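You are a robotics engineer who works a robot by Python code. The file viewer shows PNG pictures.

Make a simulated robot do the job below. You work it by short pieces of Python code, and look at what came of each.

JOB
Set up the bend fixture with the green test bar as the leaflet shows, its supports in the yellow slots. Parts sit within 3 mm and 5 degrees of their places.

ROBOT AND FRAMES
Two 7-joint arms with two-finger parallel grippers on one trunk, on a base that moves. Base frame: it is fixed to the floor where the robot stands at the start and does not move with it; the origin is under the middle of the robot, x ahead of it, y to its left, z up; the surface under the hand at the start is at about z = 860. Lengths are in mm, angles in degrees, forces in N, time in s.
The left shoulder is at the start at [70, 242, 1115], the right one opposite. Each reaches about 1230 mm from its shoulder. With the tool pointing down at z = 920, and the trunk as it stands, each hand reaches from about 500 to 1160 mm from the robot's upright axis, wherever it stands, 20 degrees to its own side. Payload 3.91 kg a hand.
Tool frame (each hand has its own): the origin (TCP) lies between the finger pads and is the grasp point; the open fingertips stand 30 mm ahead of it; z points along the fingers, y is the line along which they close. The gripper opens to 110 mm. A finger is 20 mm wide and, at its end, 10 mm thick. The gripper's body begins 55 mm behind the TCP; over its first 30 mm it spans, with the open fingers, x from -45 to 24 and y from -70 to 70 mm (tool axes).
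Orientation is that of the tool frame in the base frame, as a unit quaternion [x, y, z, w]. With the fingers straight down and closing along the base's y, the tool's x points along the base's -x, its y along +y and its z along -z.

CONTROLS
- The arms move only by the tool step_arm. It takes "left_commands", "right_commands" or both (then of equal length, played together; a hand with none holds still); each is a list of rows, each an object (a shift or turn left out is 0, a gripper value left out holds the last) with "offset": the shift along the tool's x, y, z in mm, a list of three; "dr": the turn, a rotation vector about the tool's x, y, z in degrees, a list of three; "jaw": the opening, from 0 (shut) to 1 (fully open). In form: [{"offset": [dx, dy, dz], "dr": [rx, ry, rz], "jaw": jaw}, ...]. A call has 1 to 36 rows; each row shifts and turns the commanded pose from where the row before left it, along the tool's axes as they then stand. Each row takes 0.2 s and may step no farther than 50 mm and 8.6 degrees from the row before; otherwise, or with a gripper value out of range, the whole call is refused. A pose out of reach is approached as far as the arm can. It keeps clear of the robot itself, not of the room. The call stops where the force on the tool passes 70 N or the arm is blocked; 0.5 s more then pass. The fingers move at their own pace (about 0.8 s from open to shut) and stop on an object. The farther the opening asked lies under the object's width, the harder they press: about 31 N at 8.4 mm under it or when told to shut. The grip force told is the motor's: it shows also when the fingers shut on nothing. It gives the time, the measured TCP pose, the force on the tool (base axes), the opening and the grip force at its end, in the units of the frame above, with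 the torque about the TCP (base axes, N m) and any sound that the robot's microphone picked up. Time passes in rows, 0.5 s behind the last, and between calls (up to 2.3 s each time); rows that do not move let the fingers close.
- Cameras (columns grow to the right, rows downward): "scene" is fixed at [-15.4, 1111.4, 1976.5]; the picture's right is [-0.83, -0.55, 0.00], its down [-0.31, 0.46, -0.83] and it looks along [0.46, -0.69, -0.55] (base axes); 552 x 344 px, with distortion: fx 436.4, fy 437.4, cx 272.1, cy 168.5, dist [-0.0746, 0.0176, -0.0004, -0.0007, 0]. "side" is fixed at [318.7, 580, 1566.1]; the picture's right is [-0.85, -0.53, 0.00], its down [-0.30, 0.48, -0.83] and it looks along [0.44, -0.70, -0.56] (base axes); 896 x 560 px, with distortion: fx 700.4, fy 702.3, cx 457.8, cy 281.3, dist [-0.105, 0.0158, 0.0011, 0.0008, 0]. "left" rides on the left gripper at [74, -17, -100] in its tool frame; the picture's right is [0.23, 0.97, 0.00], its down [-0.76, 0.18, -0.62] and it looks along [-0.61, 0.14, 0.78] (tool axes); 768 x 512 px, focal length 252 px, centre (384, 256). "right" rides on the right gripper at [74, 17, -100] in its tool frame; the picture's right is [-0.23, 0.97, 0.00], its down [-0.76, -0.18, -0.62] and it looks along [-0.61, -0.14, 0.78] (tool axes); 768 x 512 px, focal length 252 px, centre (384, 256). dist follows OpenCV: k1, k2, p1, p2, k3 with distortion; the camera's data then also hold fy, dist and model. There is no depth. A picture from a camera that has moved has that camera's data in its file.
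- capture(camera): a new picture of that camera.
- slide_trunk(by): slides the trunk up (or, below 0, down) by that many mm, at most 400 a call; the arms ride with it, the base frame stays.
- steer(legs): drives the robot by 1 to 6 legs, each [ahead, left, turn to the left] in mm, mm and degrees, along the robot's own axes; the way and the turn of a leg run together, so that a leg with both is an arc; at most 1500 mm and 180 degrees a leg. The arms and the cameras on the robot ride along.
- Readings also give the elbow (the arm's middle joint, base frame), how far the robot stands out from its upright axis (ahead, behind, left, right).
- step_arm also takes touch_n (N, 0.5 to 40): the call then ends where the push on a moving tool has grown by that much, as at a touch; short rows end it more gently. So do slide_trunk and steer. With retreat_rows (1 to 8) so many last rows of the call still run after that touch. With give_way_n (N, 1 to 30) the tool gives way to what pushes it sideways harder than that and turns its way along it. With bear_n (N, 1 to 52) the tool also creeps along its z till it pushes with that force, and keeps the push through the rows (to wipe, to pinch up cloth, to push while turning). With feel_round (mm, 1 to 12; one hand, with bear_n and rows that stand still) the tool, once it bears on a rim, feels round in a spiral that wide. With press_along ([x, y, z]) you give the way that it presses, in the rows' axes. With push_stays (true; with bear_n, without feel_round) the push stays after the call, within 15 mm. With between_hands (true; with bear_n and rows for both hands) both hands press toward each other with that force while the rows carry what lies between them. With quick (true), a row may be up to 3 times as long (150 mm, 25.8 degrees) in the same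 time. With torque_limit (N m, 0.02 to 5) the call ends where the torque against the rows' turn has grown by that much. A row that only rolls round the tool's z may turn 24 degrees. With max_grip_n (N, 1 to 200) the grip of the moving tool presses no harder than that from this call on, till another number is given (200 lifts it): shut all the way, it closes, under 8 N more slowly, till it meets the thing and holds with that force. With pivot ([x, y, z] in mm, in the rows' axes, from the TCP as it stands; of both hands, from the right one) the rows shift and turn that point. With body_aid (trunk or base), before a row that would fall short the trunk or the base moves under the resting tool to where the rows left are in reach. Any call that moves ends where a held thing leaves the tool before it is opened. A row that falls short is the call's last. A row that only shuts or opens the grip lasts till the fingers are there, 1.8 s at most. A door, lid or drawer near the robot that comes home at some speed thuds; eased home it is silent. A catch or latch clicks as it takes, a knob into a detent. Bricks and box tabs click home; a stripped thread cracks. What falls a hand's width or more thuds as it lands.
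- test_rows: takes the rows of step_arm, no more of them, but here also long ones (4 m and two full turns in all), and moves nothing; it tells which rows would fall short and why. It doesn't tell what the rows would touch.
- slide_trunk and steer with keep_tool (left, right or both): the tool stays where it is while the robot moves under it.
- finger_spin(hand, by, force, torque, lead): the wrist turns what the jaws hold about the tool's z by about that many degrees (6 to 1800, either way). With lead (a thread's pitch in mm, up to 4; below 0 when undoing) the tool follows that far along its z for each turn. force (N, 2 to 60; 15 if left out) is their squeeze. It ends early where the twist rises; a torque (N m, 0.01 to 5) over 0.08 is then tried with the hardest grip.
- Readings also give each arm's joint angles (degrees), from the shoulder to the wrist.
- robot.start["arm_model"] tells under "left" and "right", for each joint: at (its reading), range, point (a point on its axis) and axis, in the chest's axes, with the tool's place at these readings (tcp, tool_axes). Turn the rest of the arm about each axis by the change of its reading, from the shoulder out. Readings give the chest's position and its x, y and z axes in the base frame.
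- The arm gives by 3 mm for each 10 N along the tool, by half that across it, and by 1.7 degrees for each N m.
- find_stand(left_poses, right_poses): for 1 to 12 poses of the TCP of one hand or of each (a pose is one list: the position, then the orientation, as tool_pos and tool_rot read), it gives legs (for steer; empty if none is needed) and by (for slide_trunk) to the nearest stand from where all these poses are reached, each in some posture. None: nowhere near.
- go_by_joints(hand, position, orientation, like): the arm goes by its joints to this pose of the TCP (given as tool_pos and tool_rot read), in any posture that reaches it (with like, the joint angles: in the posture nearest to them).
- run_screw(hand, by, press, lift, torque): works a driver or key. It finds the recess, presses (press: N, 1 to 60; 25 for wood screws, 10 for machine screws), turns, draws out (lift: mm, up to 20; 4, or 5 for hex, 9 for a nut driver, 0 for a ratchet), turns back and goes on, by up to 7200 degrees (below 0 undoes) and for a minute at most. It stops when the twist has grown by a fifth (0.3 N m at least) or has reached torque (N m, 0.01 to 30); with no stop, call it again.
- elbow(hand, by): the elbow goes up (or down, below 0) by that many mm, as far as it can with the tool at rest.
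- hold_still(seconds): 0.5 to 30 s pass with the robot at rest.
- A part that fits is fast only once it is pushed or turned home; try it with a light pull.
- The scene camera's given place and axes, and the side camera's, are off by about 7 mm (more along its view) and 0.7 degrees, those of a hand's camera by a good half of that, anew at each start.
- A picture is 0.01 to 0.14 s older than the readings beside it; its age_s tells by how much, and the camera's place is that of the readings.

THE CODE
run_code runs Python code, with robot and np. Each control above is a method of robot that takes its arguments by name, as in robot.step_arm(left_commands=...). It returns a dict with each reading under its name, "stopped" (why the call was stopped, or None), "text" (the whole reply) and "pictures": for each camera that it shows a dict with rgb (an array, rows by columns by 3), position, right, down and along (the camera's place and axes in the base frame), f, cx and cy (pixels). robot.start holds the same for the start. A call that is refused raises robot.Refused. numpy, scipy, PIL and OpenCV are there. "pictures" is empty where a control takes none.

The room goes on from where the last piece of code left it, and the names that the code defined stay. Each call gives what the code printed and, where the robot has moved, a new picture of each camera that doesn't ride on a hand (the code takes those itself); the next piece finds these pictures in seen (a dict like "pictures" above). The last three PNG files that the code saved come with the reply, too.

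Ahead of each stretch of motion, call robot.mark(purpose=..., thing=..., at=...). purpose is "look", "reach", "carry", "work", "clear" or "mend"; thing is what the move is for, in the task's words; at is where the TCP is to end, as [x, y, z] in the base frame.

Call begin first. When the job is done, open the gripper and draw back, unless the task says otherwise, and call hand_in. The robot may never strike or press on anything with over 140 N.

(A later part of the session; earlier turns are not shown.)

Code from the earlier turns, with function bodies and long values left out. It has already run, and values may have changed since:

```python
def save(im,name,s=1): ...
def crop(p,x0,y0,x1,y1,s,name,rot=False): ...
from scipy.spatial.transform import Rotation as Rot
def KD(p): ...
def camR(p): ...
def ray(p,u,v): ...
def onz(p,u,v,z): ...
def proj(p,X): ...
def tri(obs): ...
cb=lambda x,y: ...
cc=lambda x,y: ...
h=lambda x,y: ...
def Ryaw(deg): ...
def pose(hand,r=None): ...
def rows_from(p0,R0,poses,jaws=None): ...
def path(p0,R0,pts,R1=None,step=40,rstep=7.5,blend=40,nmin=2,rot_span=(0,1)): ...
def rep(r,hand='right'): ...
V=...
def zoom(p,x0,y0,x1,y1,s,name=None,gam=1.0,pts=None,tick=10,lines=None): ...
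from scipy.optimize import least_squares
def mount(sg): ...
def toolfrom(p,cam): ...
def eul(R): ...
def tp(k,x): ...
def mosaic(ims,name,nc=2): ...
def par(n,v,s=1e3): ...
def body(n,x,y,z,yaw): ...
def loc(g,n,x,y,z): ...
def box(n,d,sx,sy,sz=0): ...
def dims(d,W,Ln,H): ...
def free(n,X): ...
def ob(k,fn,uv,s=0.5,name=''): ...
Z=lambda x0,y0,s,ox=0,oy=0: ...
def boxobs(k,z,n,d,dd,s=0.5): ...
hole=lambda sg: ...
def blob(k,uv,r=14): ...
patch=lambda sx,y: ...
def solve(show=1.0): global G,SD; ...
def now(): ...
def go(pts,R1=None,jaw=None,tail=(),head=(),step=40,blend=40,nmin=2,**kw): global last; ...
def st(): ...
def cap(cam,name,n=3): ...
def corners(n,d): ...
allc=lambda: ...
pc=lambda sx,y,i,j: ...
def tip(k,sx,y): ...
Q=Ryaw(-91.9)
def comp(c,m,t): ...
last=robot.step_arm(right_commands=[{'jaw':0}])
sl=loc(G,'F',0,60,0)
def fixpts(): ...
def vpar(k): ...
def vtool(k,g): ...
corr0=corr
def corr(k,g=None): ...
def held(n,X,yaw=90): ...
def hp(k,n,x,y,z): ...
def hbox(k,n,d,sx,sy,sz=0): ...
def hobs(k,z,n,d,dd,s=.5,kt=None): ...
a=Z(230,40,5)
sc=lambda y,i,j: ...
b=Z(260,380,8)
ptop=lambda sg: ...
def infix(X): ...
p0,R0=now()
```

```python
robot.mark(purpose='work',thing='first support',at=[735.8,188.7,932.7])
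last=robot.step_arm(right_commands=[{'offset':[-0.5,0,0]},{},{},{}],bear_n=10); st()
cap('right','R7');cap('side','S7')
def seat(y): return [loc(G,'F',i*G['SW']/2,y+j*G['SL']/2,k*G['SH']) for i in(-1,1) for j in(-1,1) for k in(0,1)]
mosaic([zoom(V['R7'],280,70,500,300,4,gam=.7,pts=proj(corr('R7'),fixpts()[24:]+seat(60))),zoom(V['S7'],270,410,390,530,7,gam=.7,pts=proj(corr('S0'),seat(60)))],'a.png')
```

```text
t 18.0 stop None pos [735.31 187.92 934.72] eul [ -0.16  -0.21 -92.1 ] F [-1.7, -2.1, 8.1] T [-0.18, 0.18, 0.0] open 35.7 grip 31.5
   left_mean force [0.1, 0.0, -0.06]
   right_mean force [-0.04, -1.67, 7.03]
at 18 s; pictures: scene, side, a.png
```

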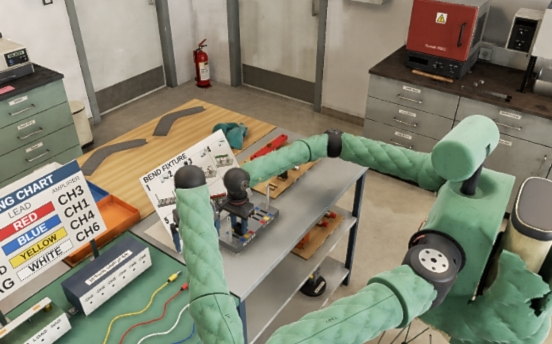

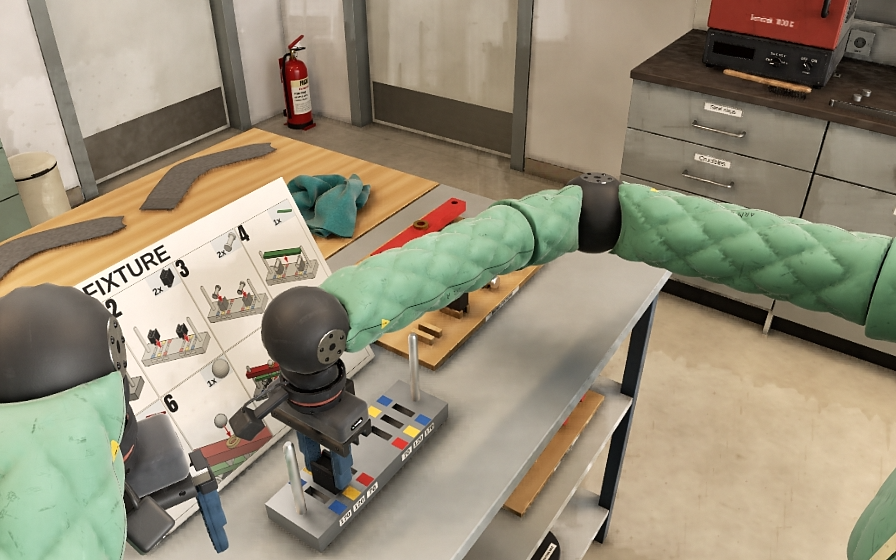

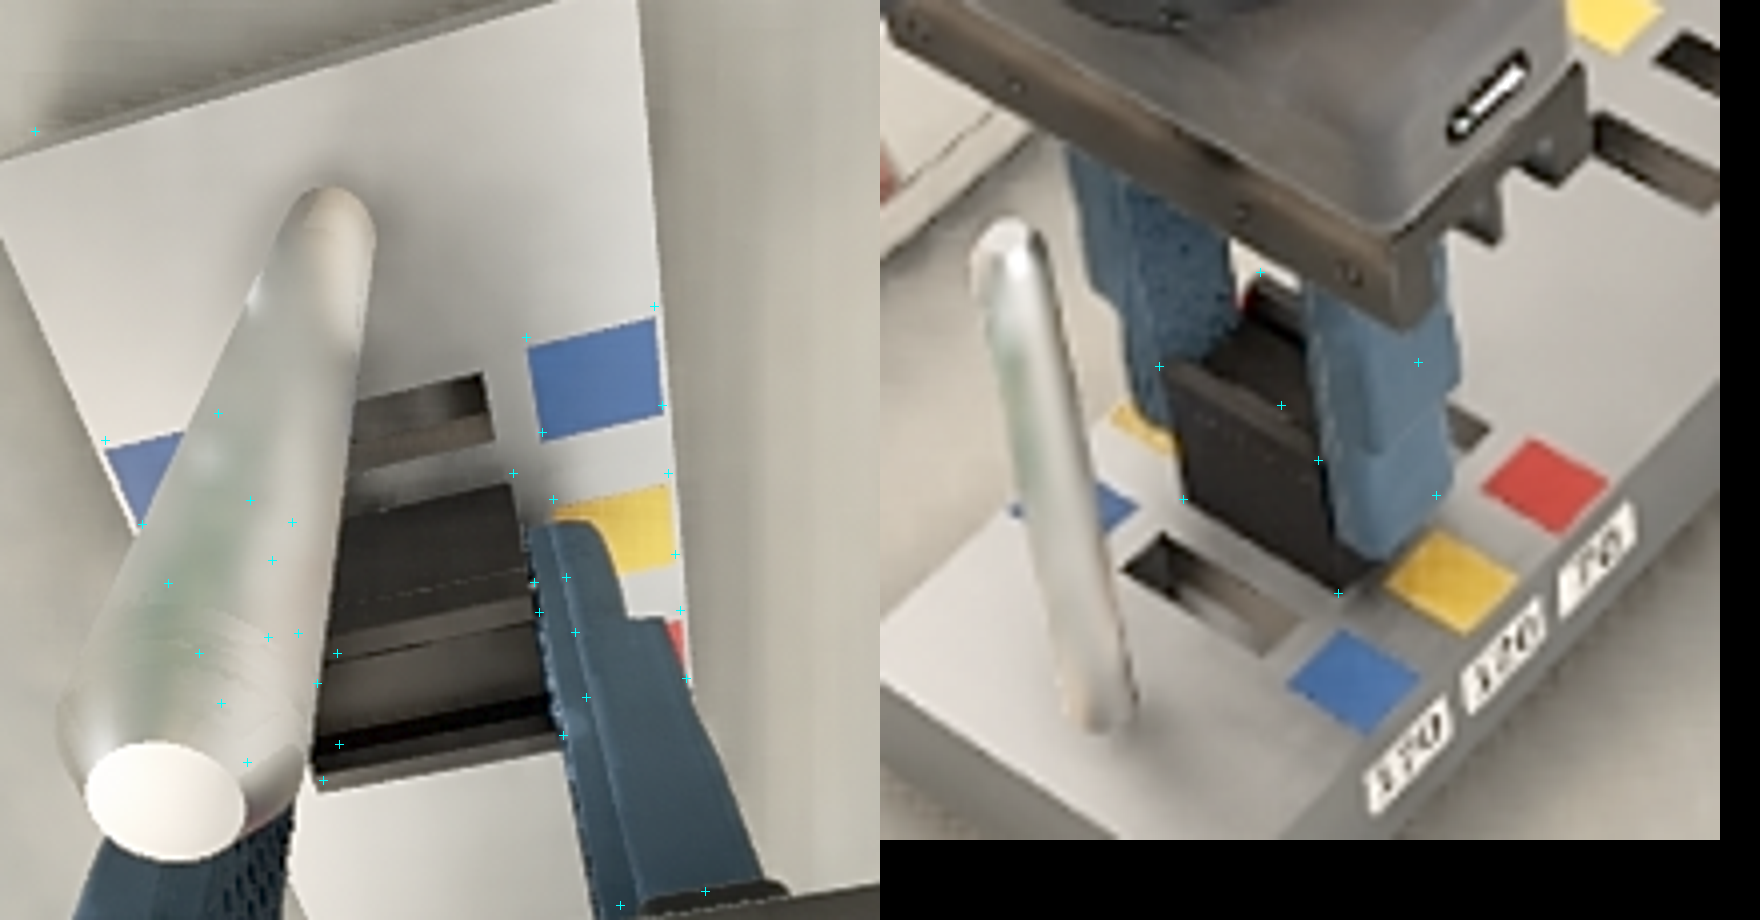

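```python
from scipy.ndimage import map_coordinates
def edge_pts(p,A,B,rng=4,n=10,trim=.15,thr=12):
    im=p['rgb'].astype(float); ts=np.linspace(trim,1-trim,n); X=np.array([A+(B-A)*t for t in ts]); uv=proj(p,X); e=proj(p,[A,B]); d=e[1]-e[0]; d/=np.linalg.norm(d); nn=np.array([-d[1],d[0]])
    s=np.arange(-rng,rng+.01,.25);out=[]
    for x,q in zip(X,uv):
        if not(rng<q[0]<im.shape[1]-rng-1 and rng<q[1]<im.shape[0]-rng-1): continue
        pr=sum(np.stack([map_coordinates(im[...,c],[q[1]+s*nn[1]+w*d[1],q[0]+s*nn[0]+w*d[0]],order=1) for c in range(3)],1) for w in(-1,-.5,0,.5,1))/5
        gr=np.linalg.norm(pr[4:]-pr[:-4],axis=1);ss=s[2:-2];i=gr.argmax()
        if gr[i]<thr or i<3 or i>len(gr)-4: continue
        w=np.clip(gr[i-3:i+4]-.5*gr[i],0,None); out.append((x,q+nn*(w@ss[i-3:i+4])/w.sum(),nn))
    return out
def fit_shift(k,edges,rng=5,rot=0.1,pts=(),c0=None,ts=20,verbose=True):
    """shift and turn of the modelled edges as they appear in view k"""
    p=corr(k);x=np.zeros(6);c0=np.mean([e[0] for e in edges],0) if c0 is None else c0
    T=lambda X,x:c0+Rot.from_rotvec(x[3:],degrees=True).apply(X-c0)+x[:3]
    Ti=lambda X,x:c0+Rot.from_rotvec(x[3:],degrees=True).inv().apply(X-c0-x[:3])
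    for r in(rng,3,2.5):
        E=sum([edge_pts(p,T(A,x),T(B,x),r) for A,B in edges],[])
        X=Ti(np.array([e[0] for e in E]),x);U=np.array([e[1] for e in E]);N=np.array([e[2] for e in E])
        f=lambda x:np.r_[((proj(p,T(X,x))-U)*N).sum(1)/.4,x[3:]/rot,x[:3]/ts,np.ravel([(proj(p,T(a,x))[0]-b)/.4 for a,b in pts])]
        s=least_squares(f,x,loss='cauchy',f_scale=1.5);x=s.x
    if verbose: print(k,'shift',x[:3],'turn',x[3:],'sd',np.sqrt(np.diag(np.linalg.pinv(s.jac.T@s.jac))),'n',len(E),'med px %.2f'%(np.median(abs(s.fun[:len(E)]))*.4))
    return x
def rect(fn): c=[fn(1,1),fn(1,-1),fn(-1,-1),fn(-1,1)]; return [(c[i],c[(i+1)%4]) for i in range(4)]
prect=lambda sx,y:rect(lambda i,j:pc(sx,y,i,j)(G))
Fp=lambda x,y,z=0:loc(G,'F',x,y,z)
ed=prect(1,85)+[(Fp(-42,130),Fp(42,130)),(Fp(42,130),Fp(42,60)),(Fp(-42,130),Fp(-42,95))]
for k,uv in(('R5',Z(230,40,5)(530,797)),('R6',Z(280,70,4)(173,799)),('R7',Z(280,70,4)(166,801))):
    x=fit_shift(k,ed,pts=[(ptop(1)(G),np.array(uv))],c0=Fp(0,60),rot=.3); print('  bottom',infix(hp(k,'hA',0,0,-G['SH'])(G)-x[:3]))
zoom(V['S7'],300,450,360,510,16,'a.png',gam=.5,pts=proj(corr('S0'),seat(60)))
cap('left','L7');zoom(V['L7'],120,170,260,290,8,'b.png',gam=.6,pts=proj(corr('L7'),seat(60)+fixpts()[24:]))
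```

```text
R5 shift [-0.12  0.22  0.91] turn [-0.06  0.17 -0.04] sd [0.07 0.06 0.19 0.06 0.06 0.09] n 66 med px 0.07
  bottom [ 0.43 58.57 25.45]
R6 shift [0.37 0.47 2.93] turn [-0.09  0.21  0.02] sd [0.07 0.05 0.16 0.06 0.05 0.08] n 65 med px 0.07
  bottom [-0.51 60.14  0.45]
R7 shift [-0.29 -0.8   1.68] turn [-0.12  0.21 -0.1 ] sd [0.07 0.05 0.16 0.06 0.05 0.08] n 65 med px 0.07
  bottom [-0.5  60.16  0.36]
at 18 s; pictures: a.png, b.png
```

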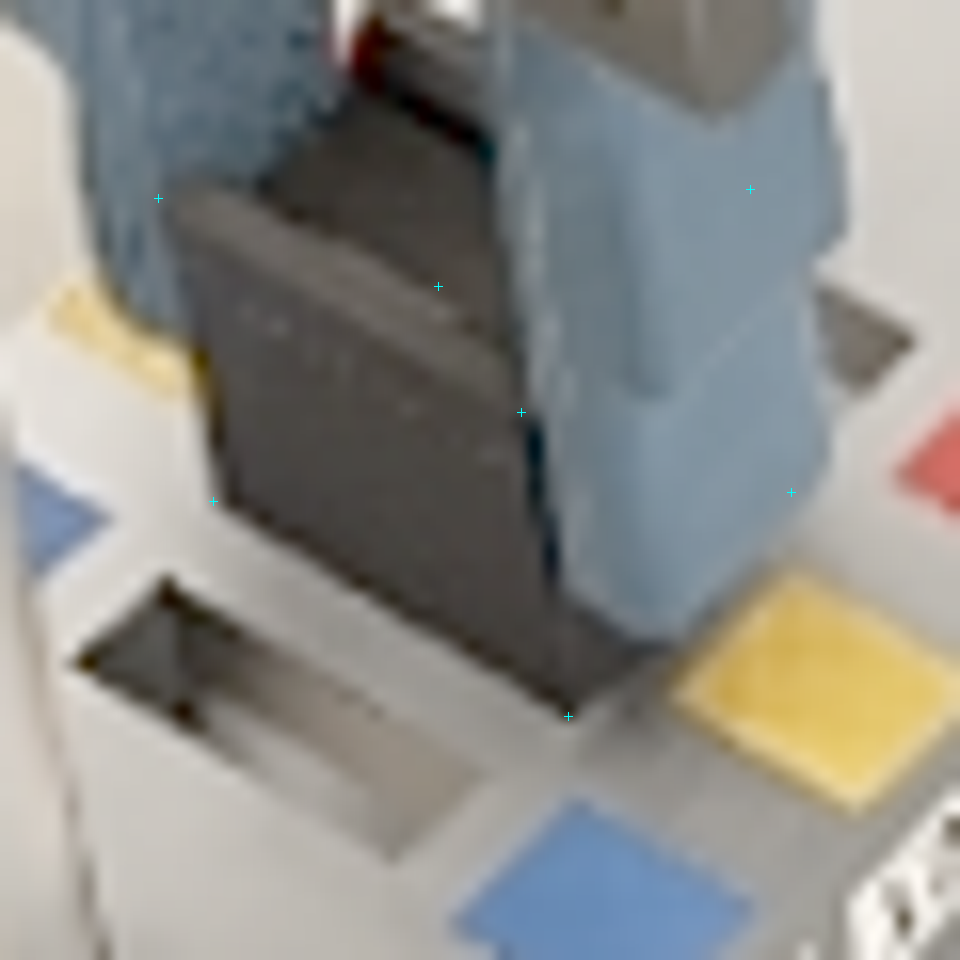

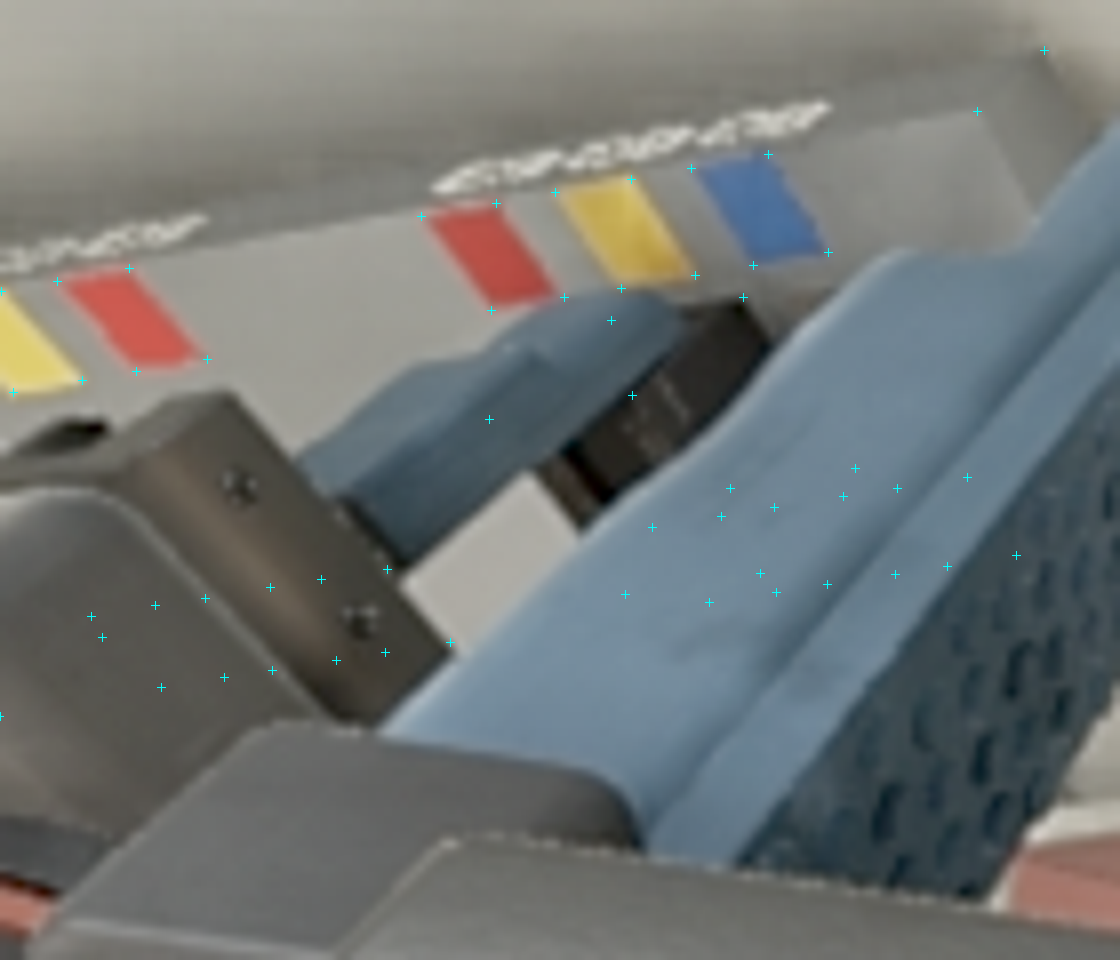

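```python
def release(jaw,nextpts,thing,nxt,jaw2=None,up=50,step=35):
    global last
    p0,R0=now()
    robot.mark(purpose='clear',thing=thing,at=[float(v) for v in p0+[0,0,up]])
    last=robot.step_arm(right_commands=[{'jaw':jaw}]); st()
    robot.mark(purpose='reach',thing=nxt,at=[float(v) for v in nextpts[-1]])
    go([p0+[0,0,up]]+nextpts,Q,jaw=lambda n:[jaw]*3+[jaw2 or jaw]*(n-3),step=step,blend=30)
release(0.52,[[806,50,992],[G['Bx'],G['By']+2.3,985],[G['Bx'],G['By']+2.3,930.5]],'first support','second support',up=55)
cap('right','R8');cap('side','S8')
zoom(V['R8'],250,120,620,330,4,'a.png',.6,proj(corr('R8'),allc()))
zoom(V['S8'],280,430,380,530,10,'b.png',gam=.6,pts=proj(corr('S0'),seat(60)))
```

```text
t 19.4 stop None pos [736.77 189.59 935.28] eul [ -0.18  -0.4  -92.09] F [0.0, 0.1, 0.4] T [0.02, 0.02, 0.0] open 56.8 grip 0.2
   left_mean force [-0.11, -0.17, 0.14]
   right_mean force [0.07, 0.26, -0.43]
t 23.1 stop None pos [ 801.68 -203.58  922.67] eul [  0.32   0.49 -91.48] F [1.4, 0.1, 0.3] T [0.0, -0.02, -0.03] open 56.8 grip 0.2
at 23 s; pictures: scene, side, a.png, b.png
```

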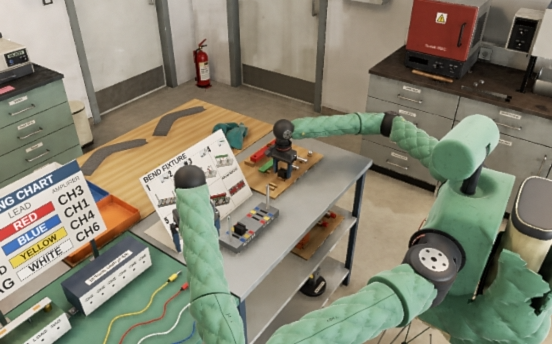

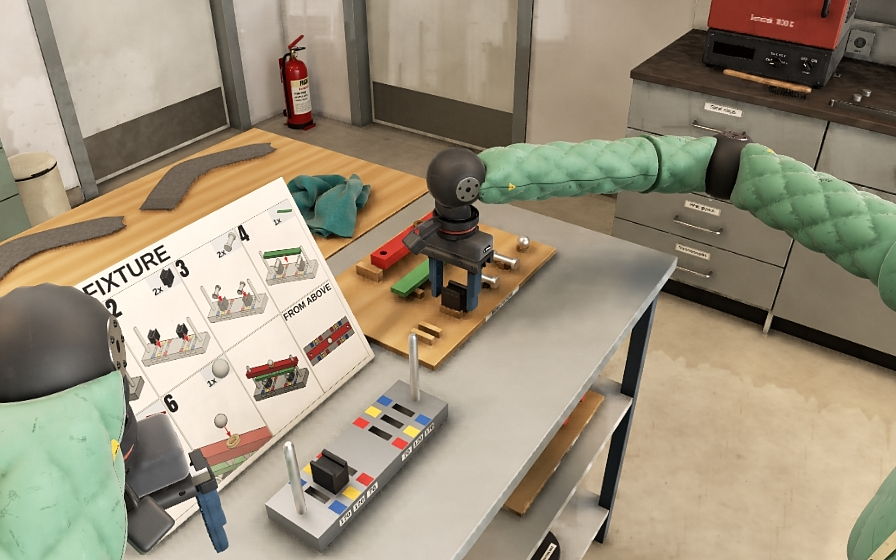

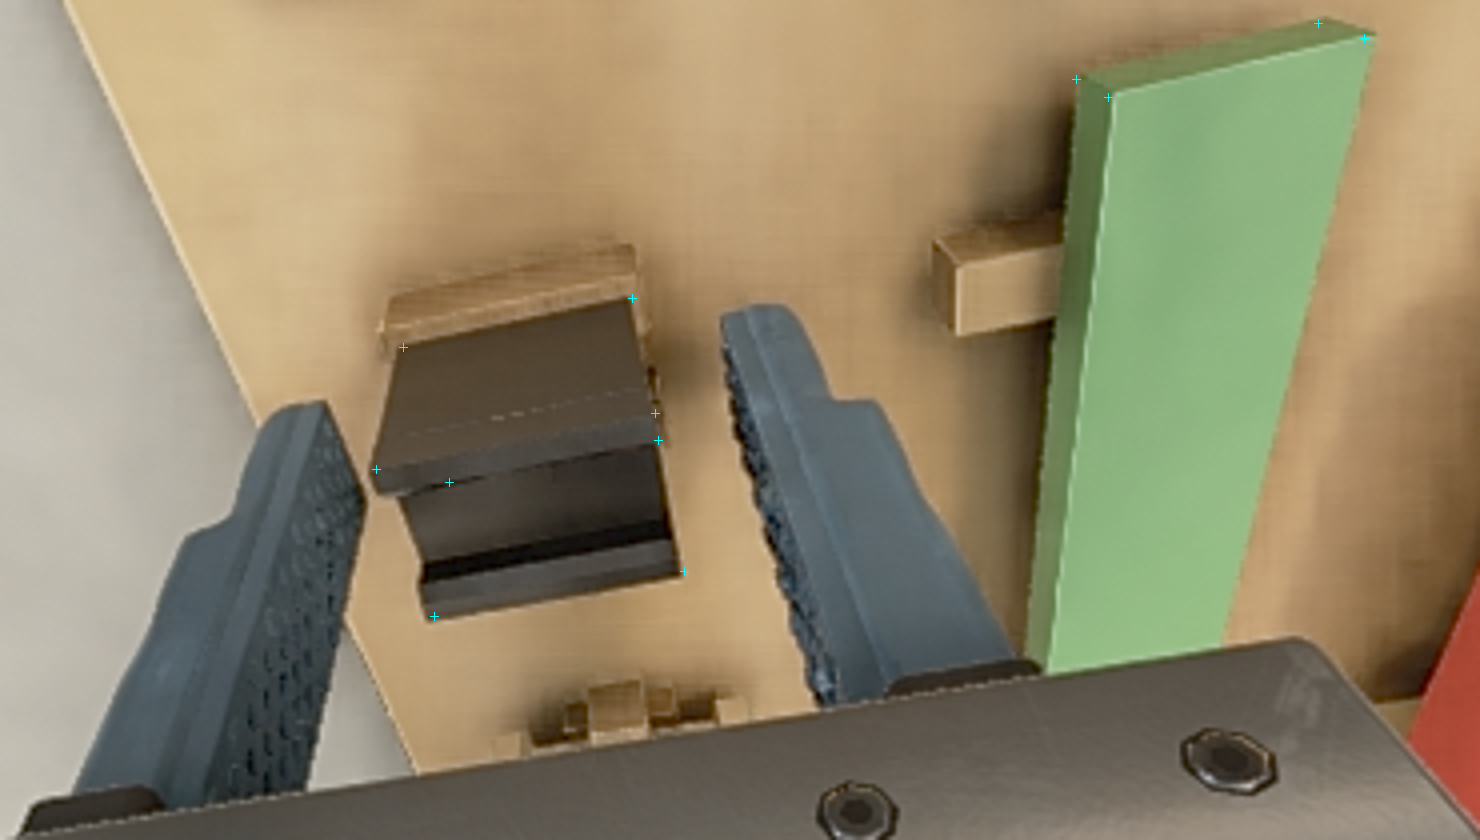

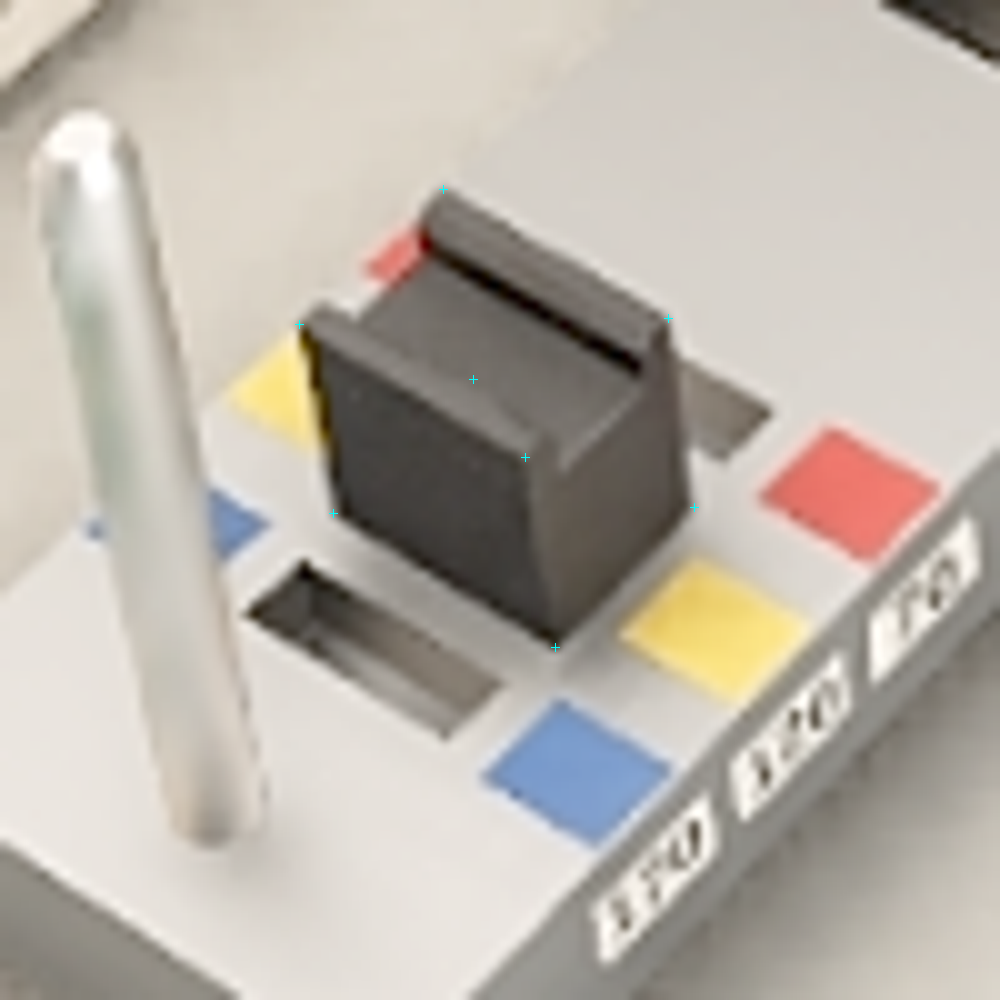

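```python
RC=Rot.from_euler('xyz',[0.27,0.55,-91.58],degrees=True)*Rot.from_quat([0,1,0,0])
def go(pts,R1=None,jaw=None,tail=(),head=(),step=40,blend=40,nmin=2,**kw):
    global last,RC
    p0,_=now(); R1=RC if R1 is None else R1
    assert np.degrees((RC.inv()*R1).magnitude())<10
    ps=path(p0,RC,pts,R1,step=step,blend=blend,nmin=nmin)
    jw=jaw(len(ps)) if callable(jaw) else [jaw]*len(ps)
    last=robot.step_arm(right_commands=list(head)+rows_from(p0,RC,ps,jw)+list(tail),**kw); RC=R1
    st(); return last
def st():
    p,R=now(); r=last
    print('t',r['time'],'stop',(r['stopped'] or '')[:90],'pos',p,'eul',eul(R),'F',r['right_ft_force'],'T',r['right_wrist_torque'],'open',r['right_opening'],'grip',r['right_grasp_force'])
    for k in r:
        if k not in robot.start and 'joints allow' not in k and not k.startswith(('left','stopped')): print('  ',k,r[k])
robot.mark(purpose='reach',thing='second support',at=[801.7,-202,930.5])
go([[801.6,-202.2,930.3]],Q,jaw=0.44,tail=[{'jaw':0}])
cap('right','R9')
def hedges(k,n,d):
    f=lambda *a:hbox(k,n,d,*a)(G)
    return [(f(-1,1,1),f(1,1,1)),(f(-1,-1,0),f(1,-1,0)),(f(-1,1,1),f(-1,1,.5)),(f(1,1,1),f(1,1,.6))]
zoom(V['R9'],300,150,480,320,8,'a.png',.6,proj(corr('R9'),allc()))
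```

```text
t 24.5 stop  pos [ 802.15 -202.74  929.76] eul [ -0.03   0.12 -92.02] F [0.6, -0.3, 1.4] T [0.04, -0.06, 0.0] open 35.6 grip 31.1
at 25 s; pictures: scene, side, a.png
```

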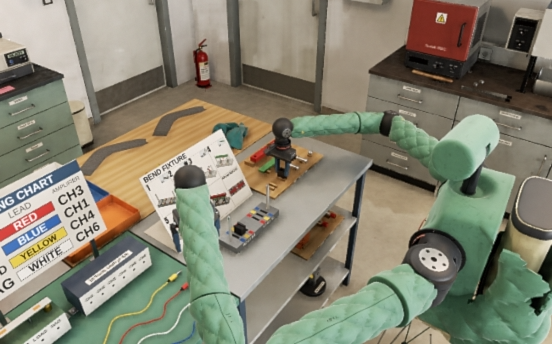

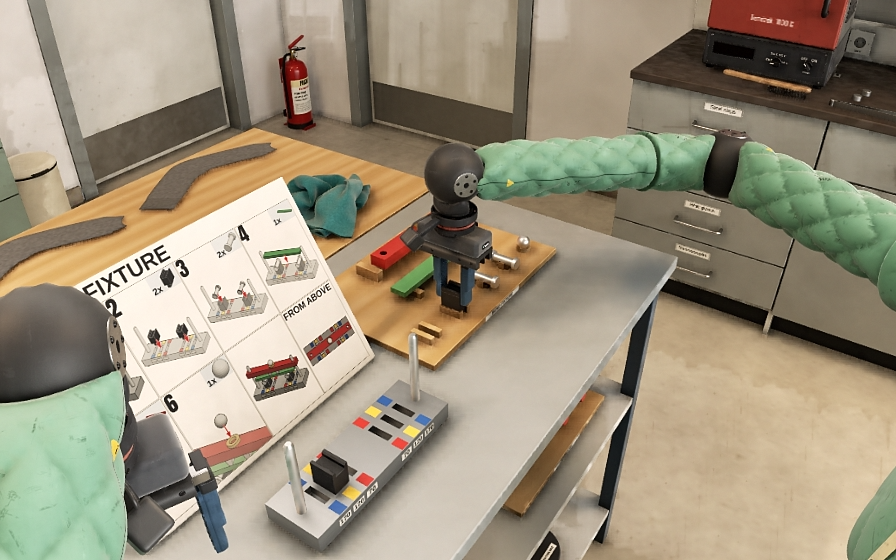

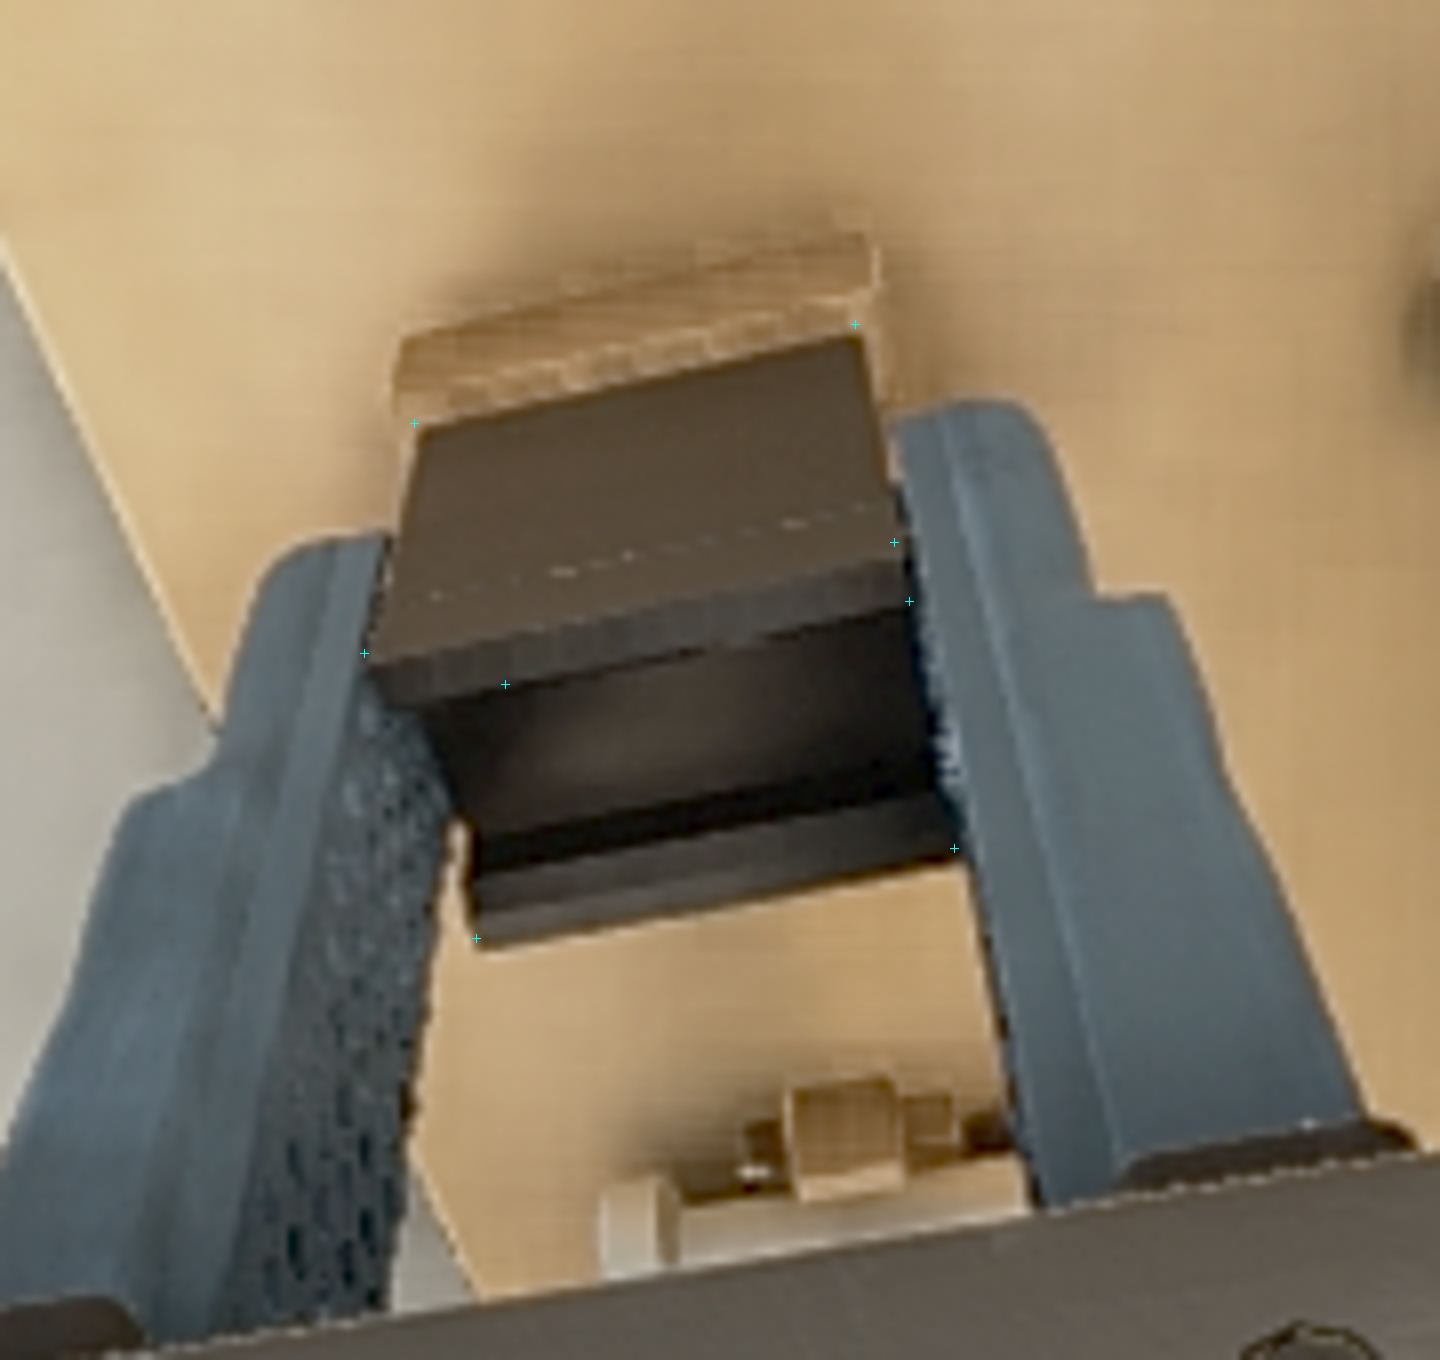

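```python
x4=fit_shift('R4',hedges('R4','hA','S'),ts=1.5);x9=fit_shift('R9',hedges('R9','hA','S'),ts=1.5)
sl=Fp(0,-60)
robot.mark(purpose='carry',thing='second support',at=[float(sl[0]),float(sl[1]+2.2),934])
go([[802,-202.7,990],[798,72,985],[sl[0],sl[1]+2.5,980],[sl[0],sl[1]+2.5,959]],blend=35,step=35)
cap('right','R10');cap('side','S10');cap('left','L10')
zoom(V['R10'],200,0,560,330,4,'a.png',.7,proj(corr('R10'),fixpts()))
zoom(V['S10'],330,280,470,460,7,'b.png',.6)
zoom(V['L10'],0,170,200,420,6,'c.png',.6)
```

```text
R4 shift [0.15 0.4  0.59] turn [ 0.06 -0.    0.03] sd [0.09 0.22 0.33 0.12 0.1  0.11] n 40 med px 0.31
R9 shift [ 0.1  -0.12  0.64] turn [ 0.04 -0.    0.03] sd [0.08 0.18 0.29 0.11 0.1  0.1 ] n 40 med px 0.19
t 27.6 stop  pos [732.88  72.78 958.25] eul [ -0.18   0.08 -91.95] F [0.5, -0.7, -2.3] T [0.0, 0.04, -0.02] open 35.6 grip 31.2
at 28 s; pictures: scene, side, a.png, b.png, c.png
```

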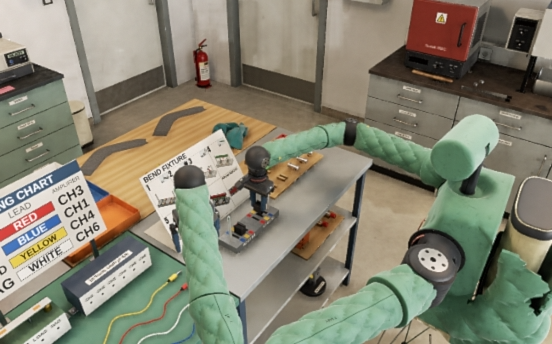

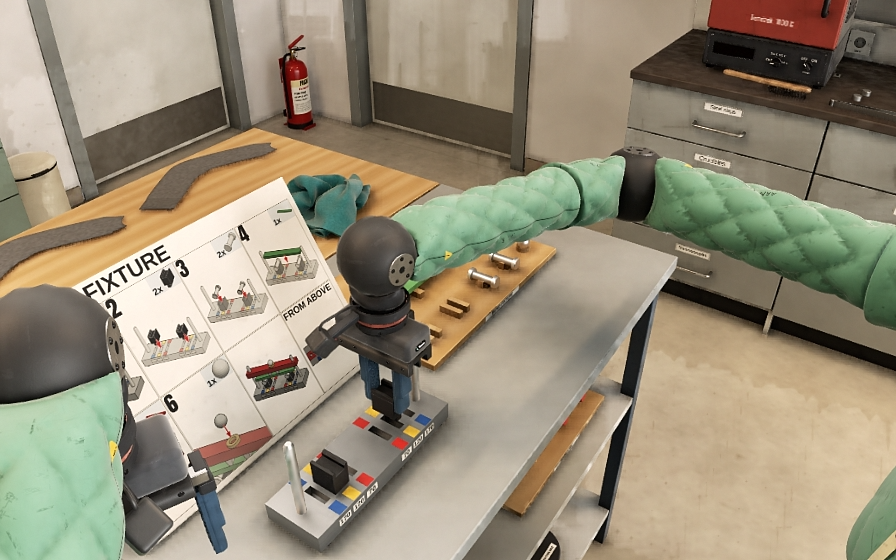

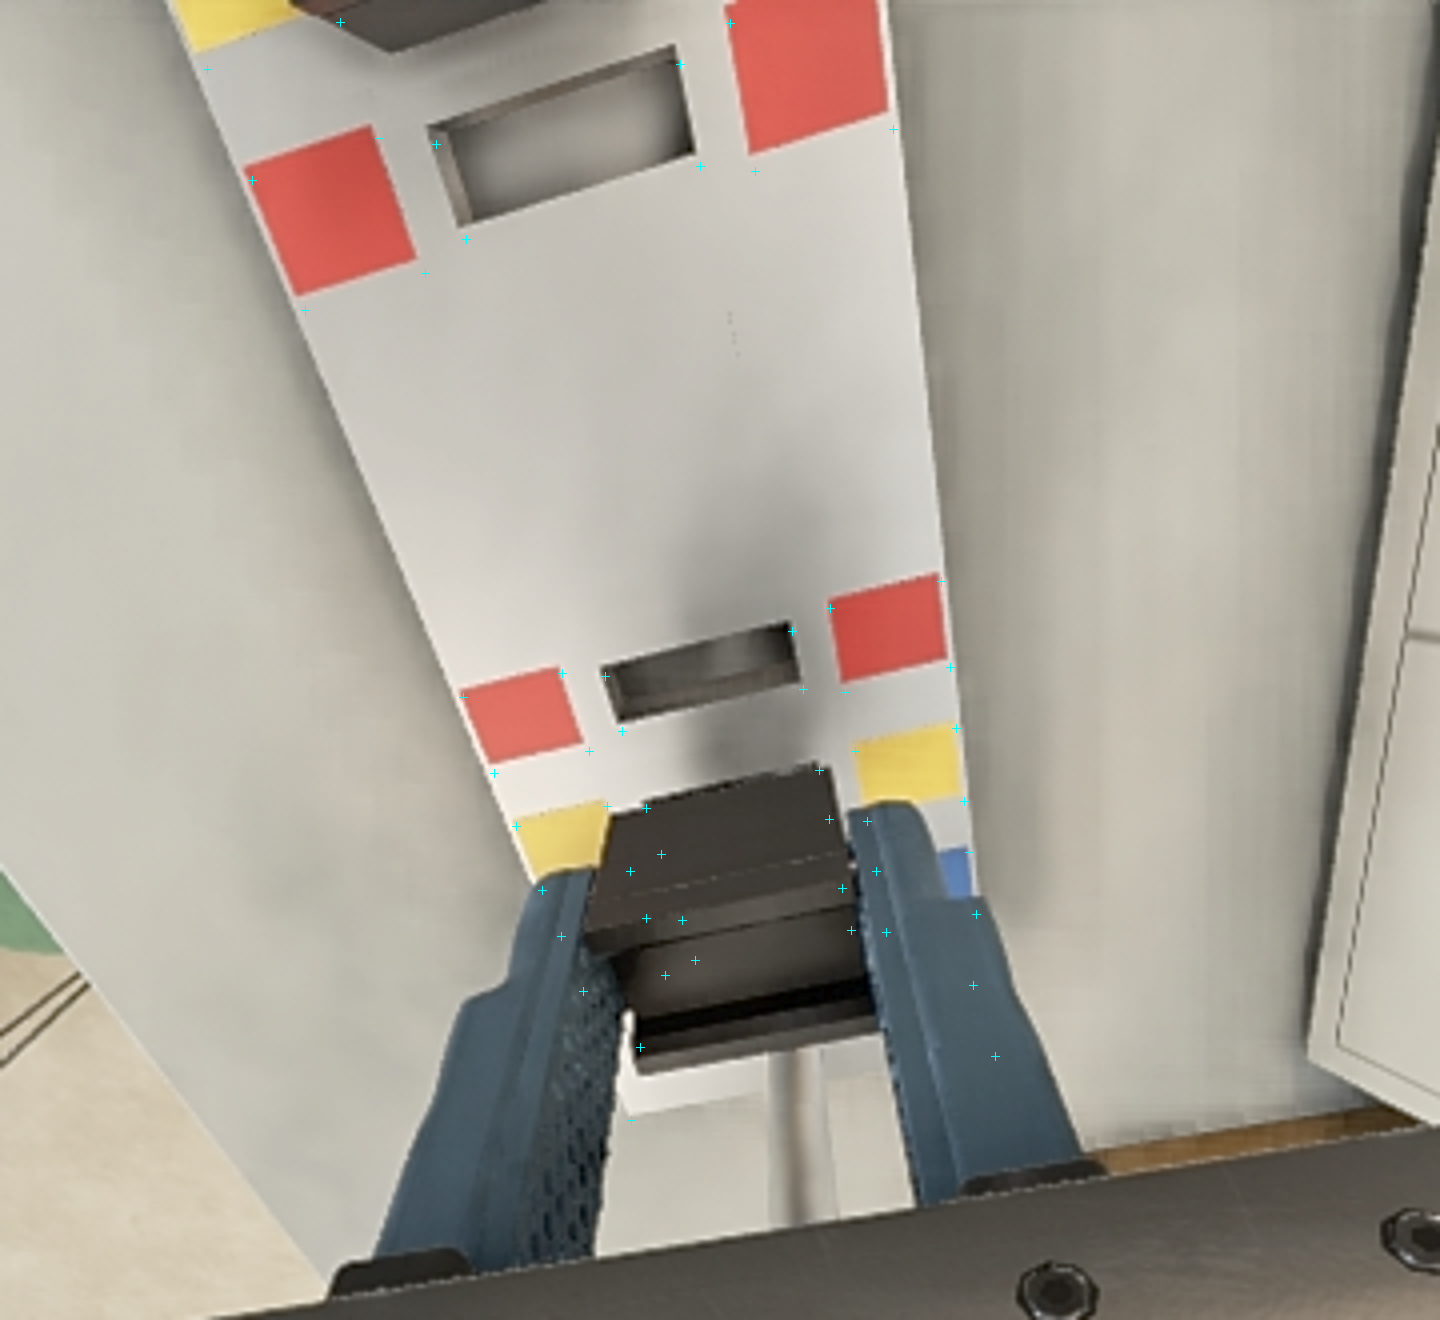

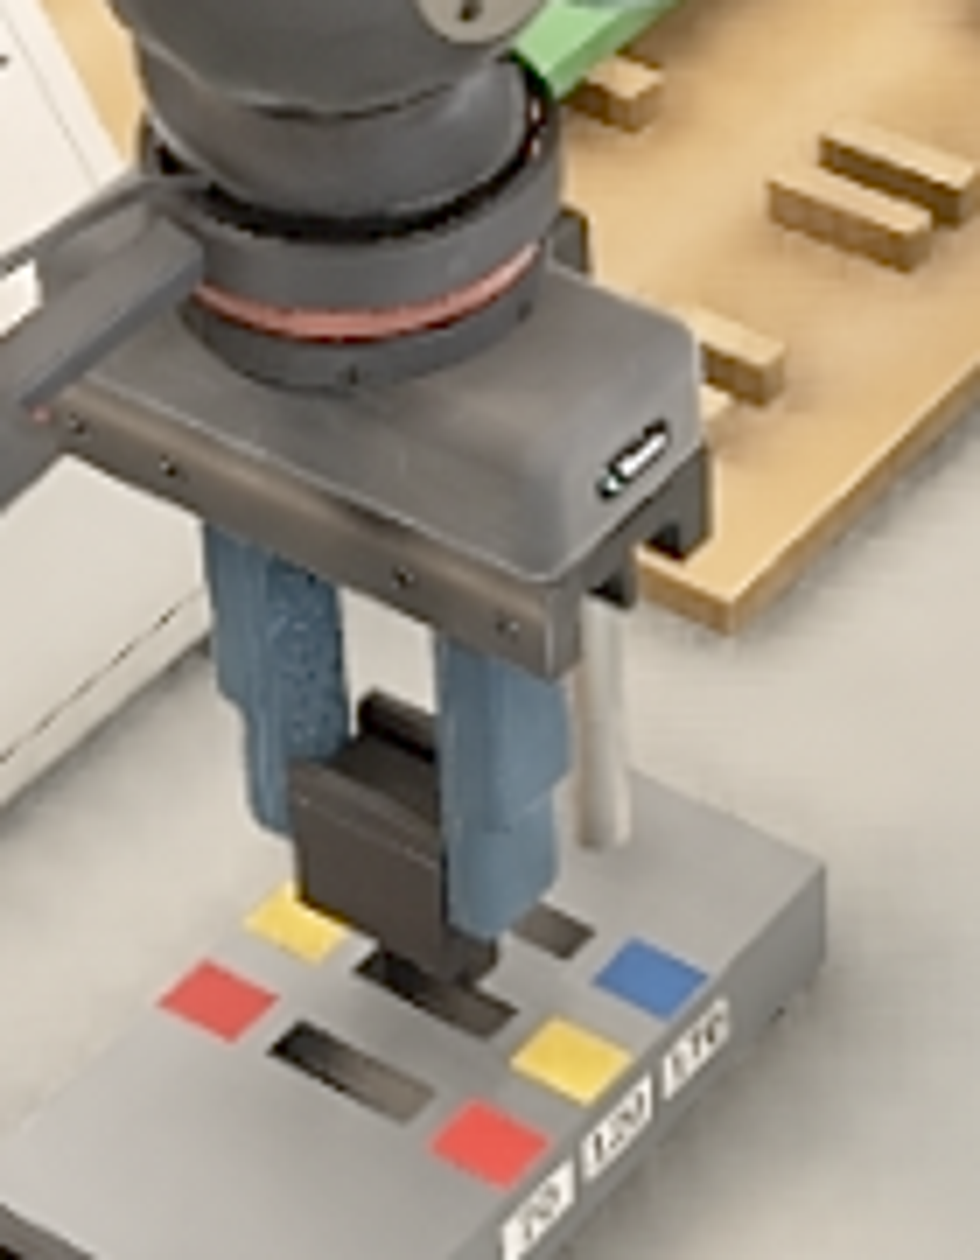

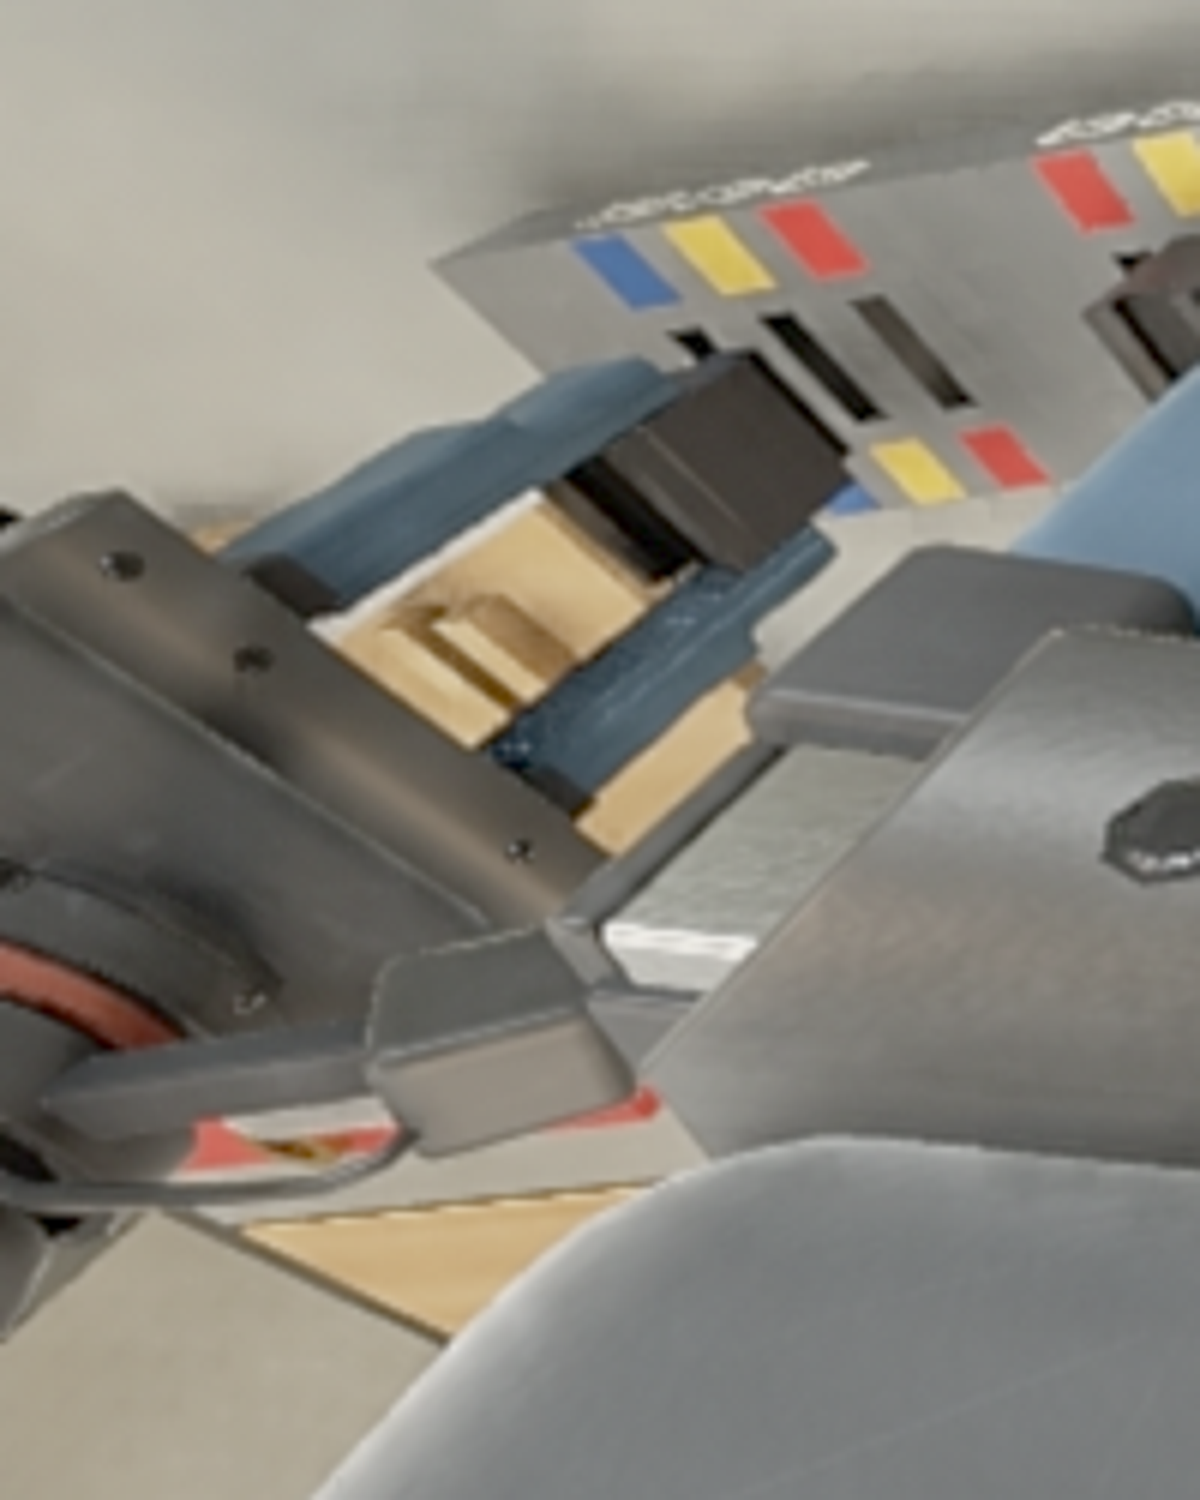

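```python
ed2=prect(1,35)+prect(-1,35)+prect(1,-35)+prect(-1,-35)
a=Z(200,0,4)
pts=[(pc(*k)(G),np.array(a(*uv))) for k,uv in {(-1,35,-1,1):(243,167),(-1,35,1,-1):(417,258),(1,35,-1,-1):(750,156),(1,35,1,-1):(889,111),(1,-35,1,1):(939,572),(1,-35,-1,-1):(842,684),(-1,-35,-1,1):(459,689),(-1,-35,1,-1):(585,742)}.items()]
x=fit_shift('R10',ed2,pts=pts,c0=Fp(0,-60),rot=.3,rng=6)
xh=fit_shift('R10',hedges('R10','hA','S')[1:],ts=1.5)
dB=x9[:3]-x4[:3]
print('bottom',infix(hp('R10','hA',0,0,-G['SH'])(G)+dB-x[:3]))
xs=fit_shift('S10',ed2+prect(-1,-60)+prect(-1,85)+prect(-1,-85),c0=Fp(0,0),rng=3,ts=1)
```

```text
R10 shift [-0.18  1.65  0.23] turn [ 0.09 -0.15  0.11] sd [0.05 0.03 0.18 0.16 0.18 0.03] n 138 med px 0.11
R10 shift [-0.03 -0.57  0.21] turn [-0.   -0.01 -0.01] sd [0.08 0.21 0.29 0.1  0.1  0.1 ] n 30 med px 0.08
bottom [  0.88 -57.76  25.37]
S10 shift [-0.27  0.21  0.32] turn [-0.05 -0.32  0.08] sd [0.35 0.4  0.57 0.08 0.16 0.07] n 261 med px 0.11
at 28 s; pictures: none, as the robot has not moved
```

```python
p0,R0=now()
go([p0+[-0.7,-2.3,-6],p0+[-0.7,-2.3,-28.5]],step=4,blend=3,touch_n=6)
cap('right','R11');cap('side','S11')
x=fit_shift('R11',ed2,c0=Fp(0,-60),rot=.3,rng=8)
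print('bottom',infix(hp('R11','hA',0,0,-G['SH'])(G)+dB-x[:3]))
mosaic([zoom(V['R11'],230,0,530,330,3,gam=.7,pts=proj(corr('R11'),np.array(fixpts())+x[:3])),zoom(V['S11'],340,350,460,470,7,gam=.6,pts=proj(corr('S0'),seat(-60)))],'a.png')
```

```text
t 29.4 stop stopped in row 7 (right hand): the force on the tool changed by as much as was asked; the  pos [732.01  67.26 943.68] eul [ -0.29   0.16 -92.02] F [-0.5, 2.4, -1.5] T [0.08, -0.01, -0.01] open 35.6 grip 30.4
R11 shift [-0.43 -1.09  1.  ] turn [0.01 0.02 0.02] sd [0.05 0.03 0.16 0.15 0.16 0.03] n 135 med px 0.11
bottom [  0.28 -60.49  10.03]
at 29 s; pictures: scene, side, a.png
```

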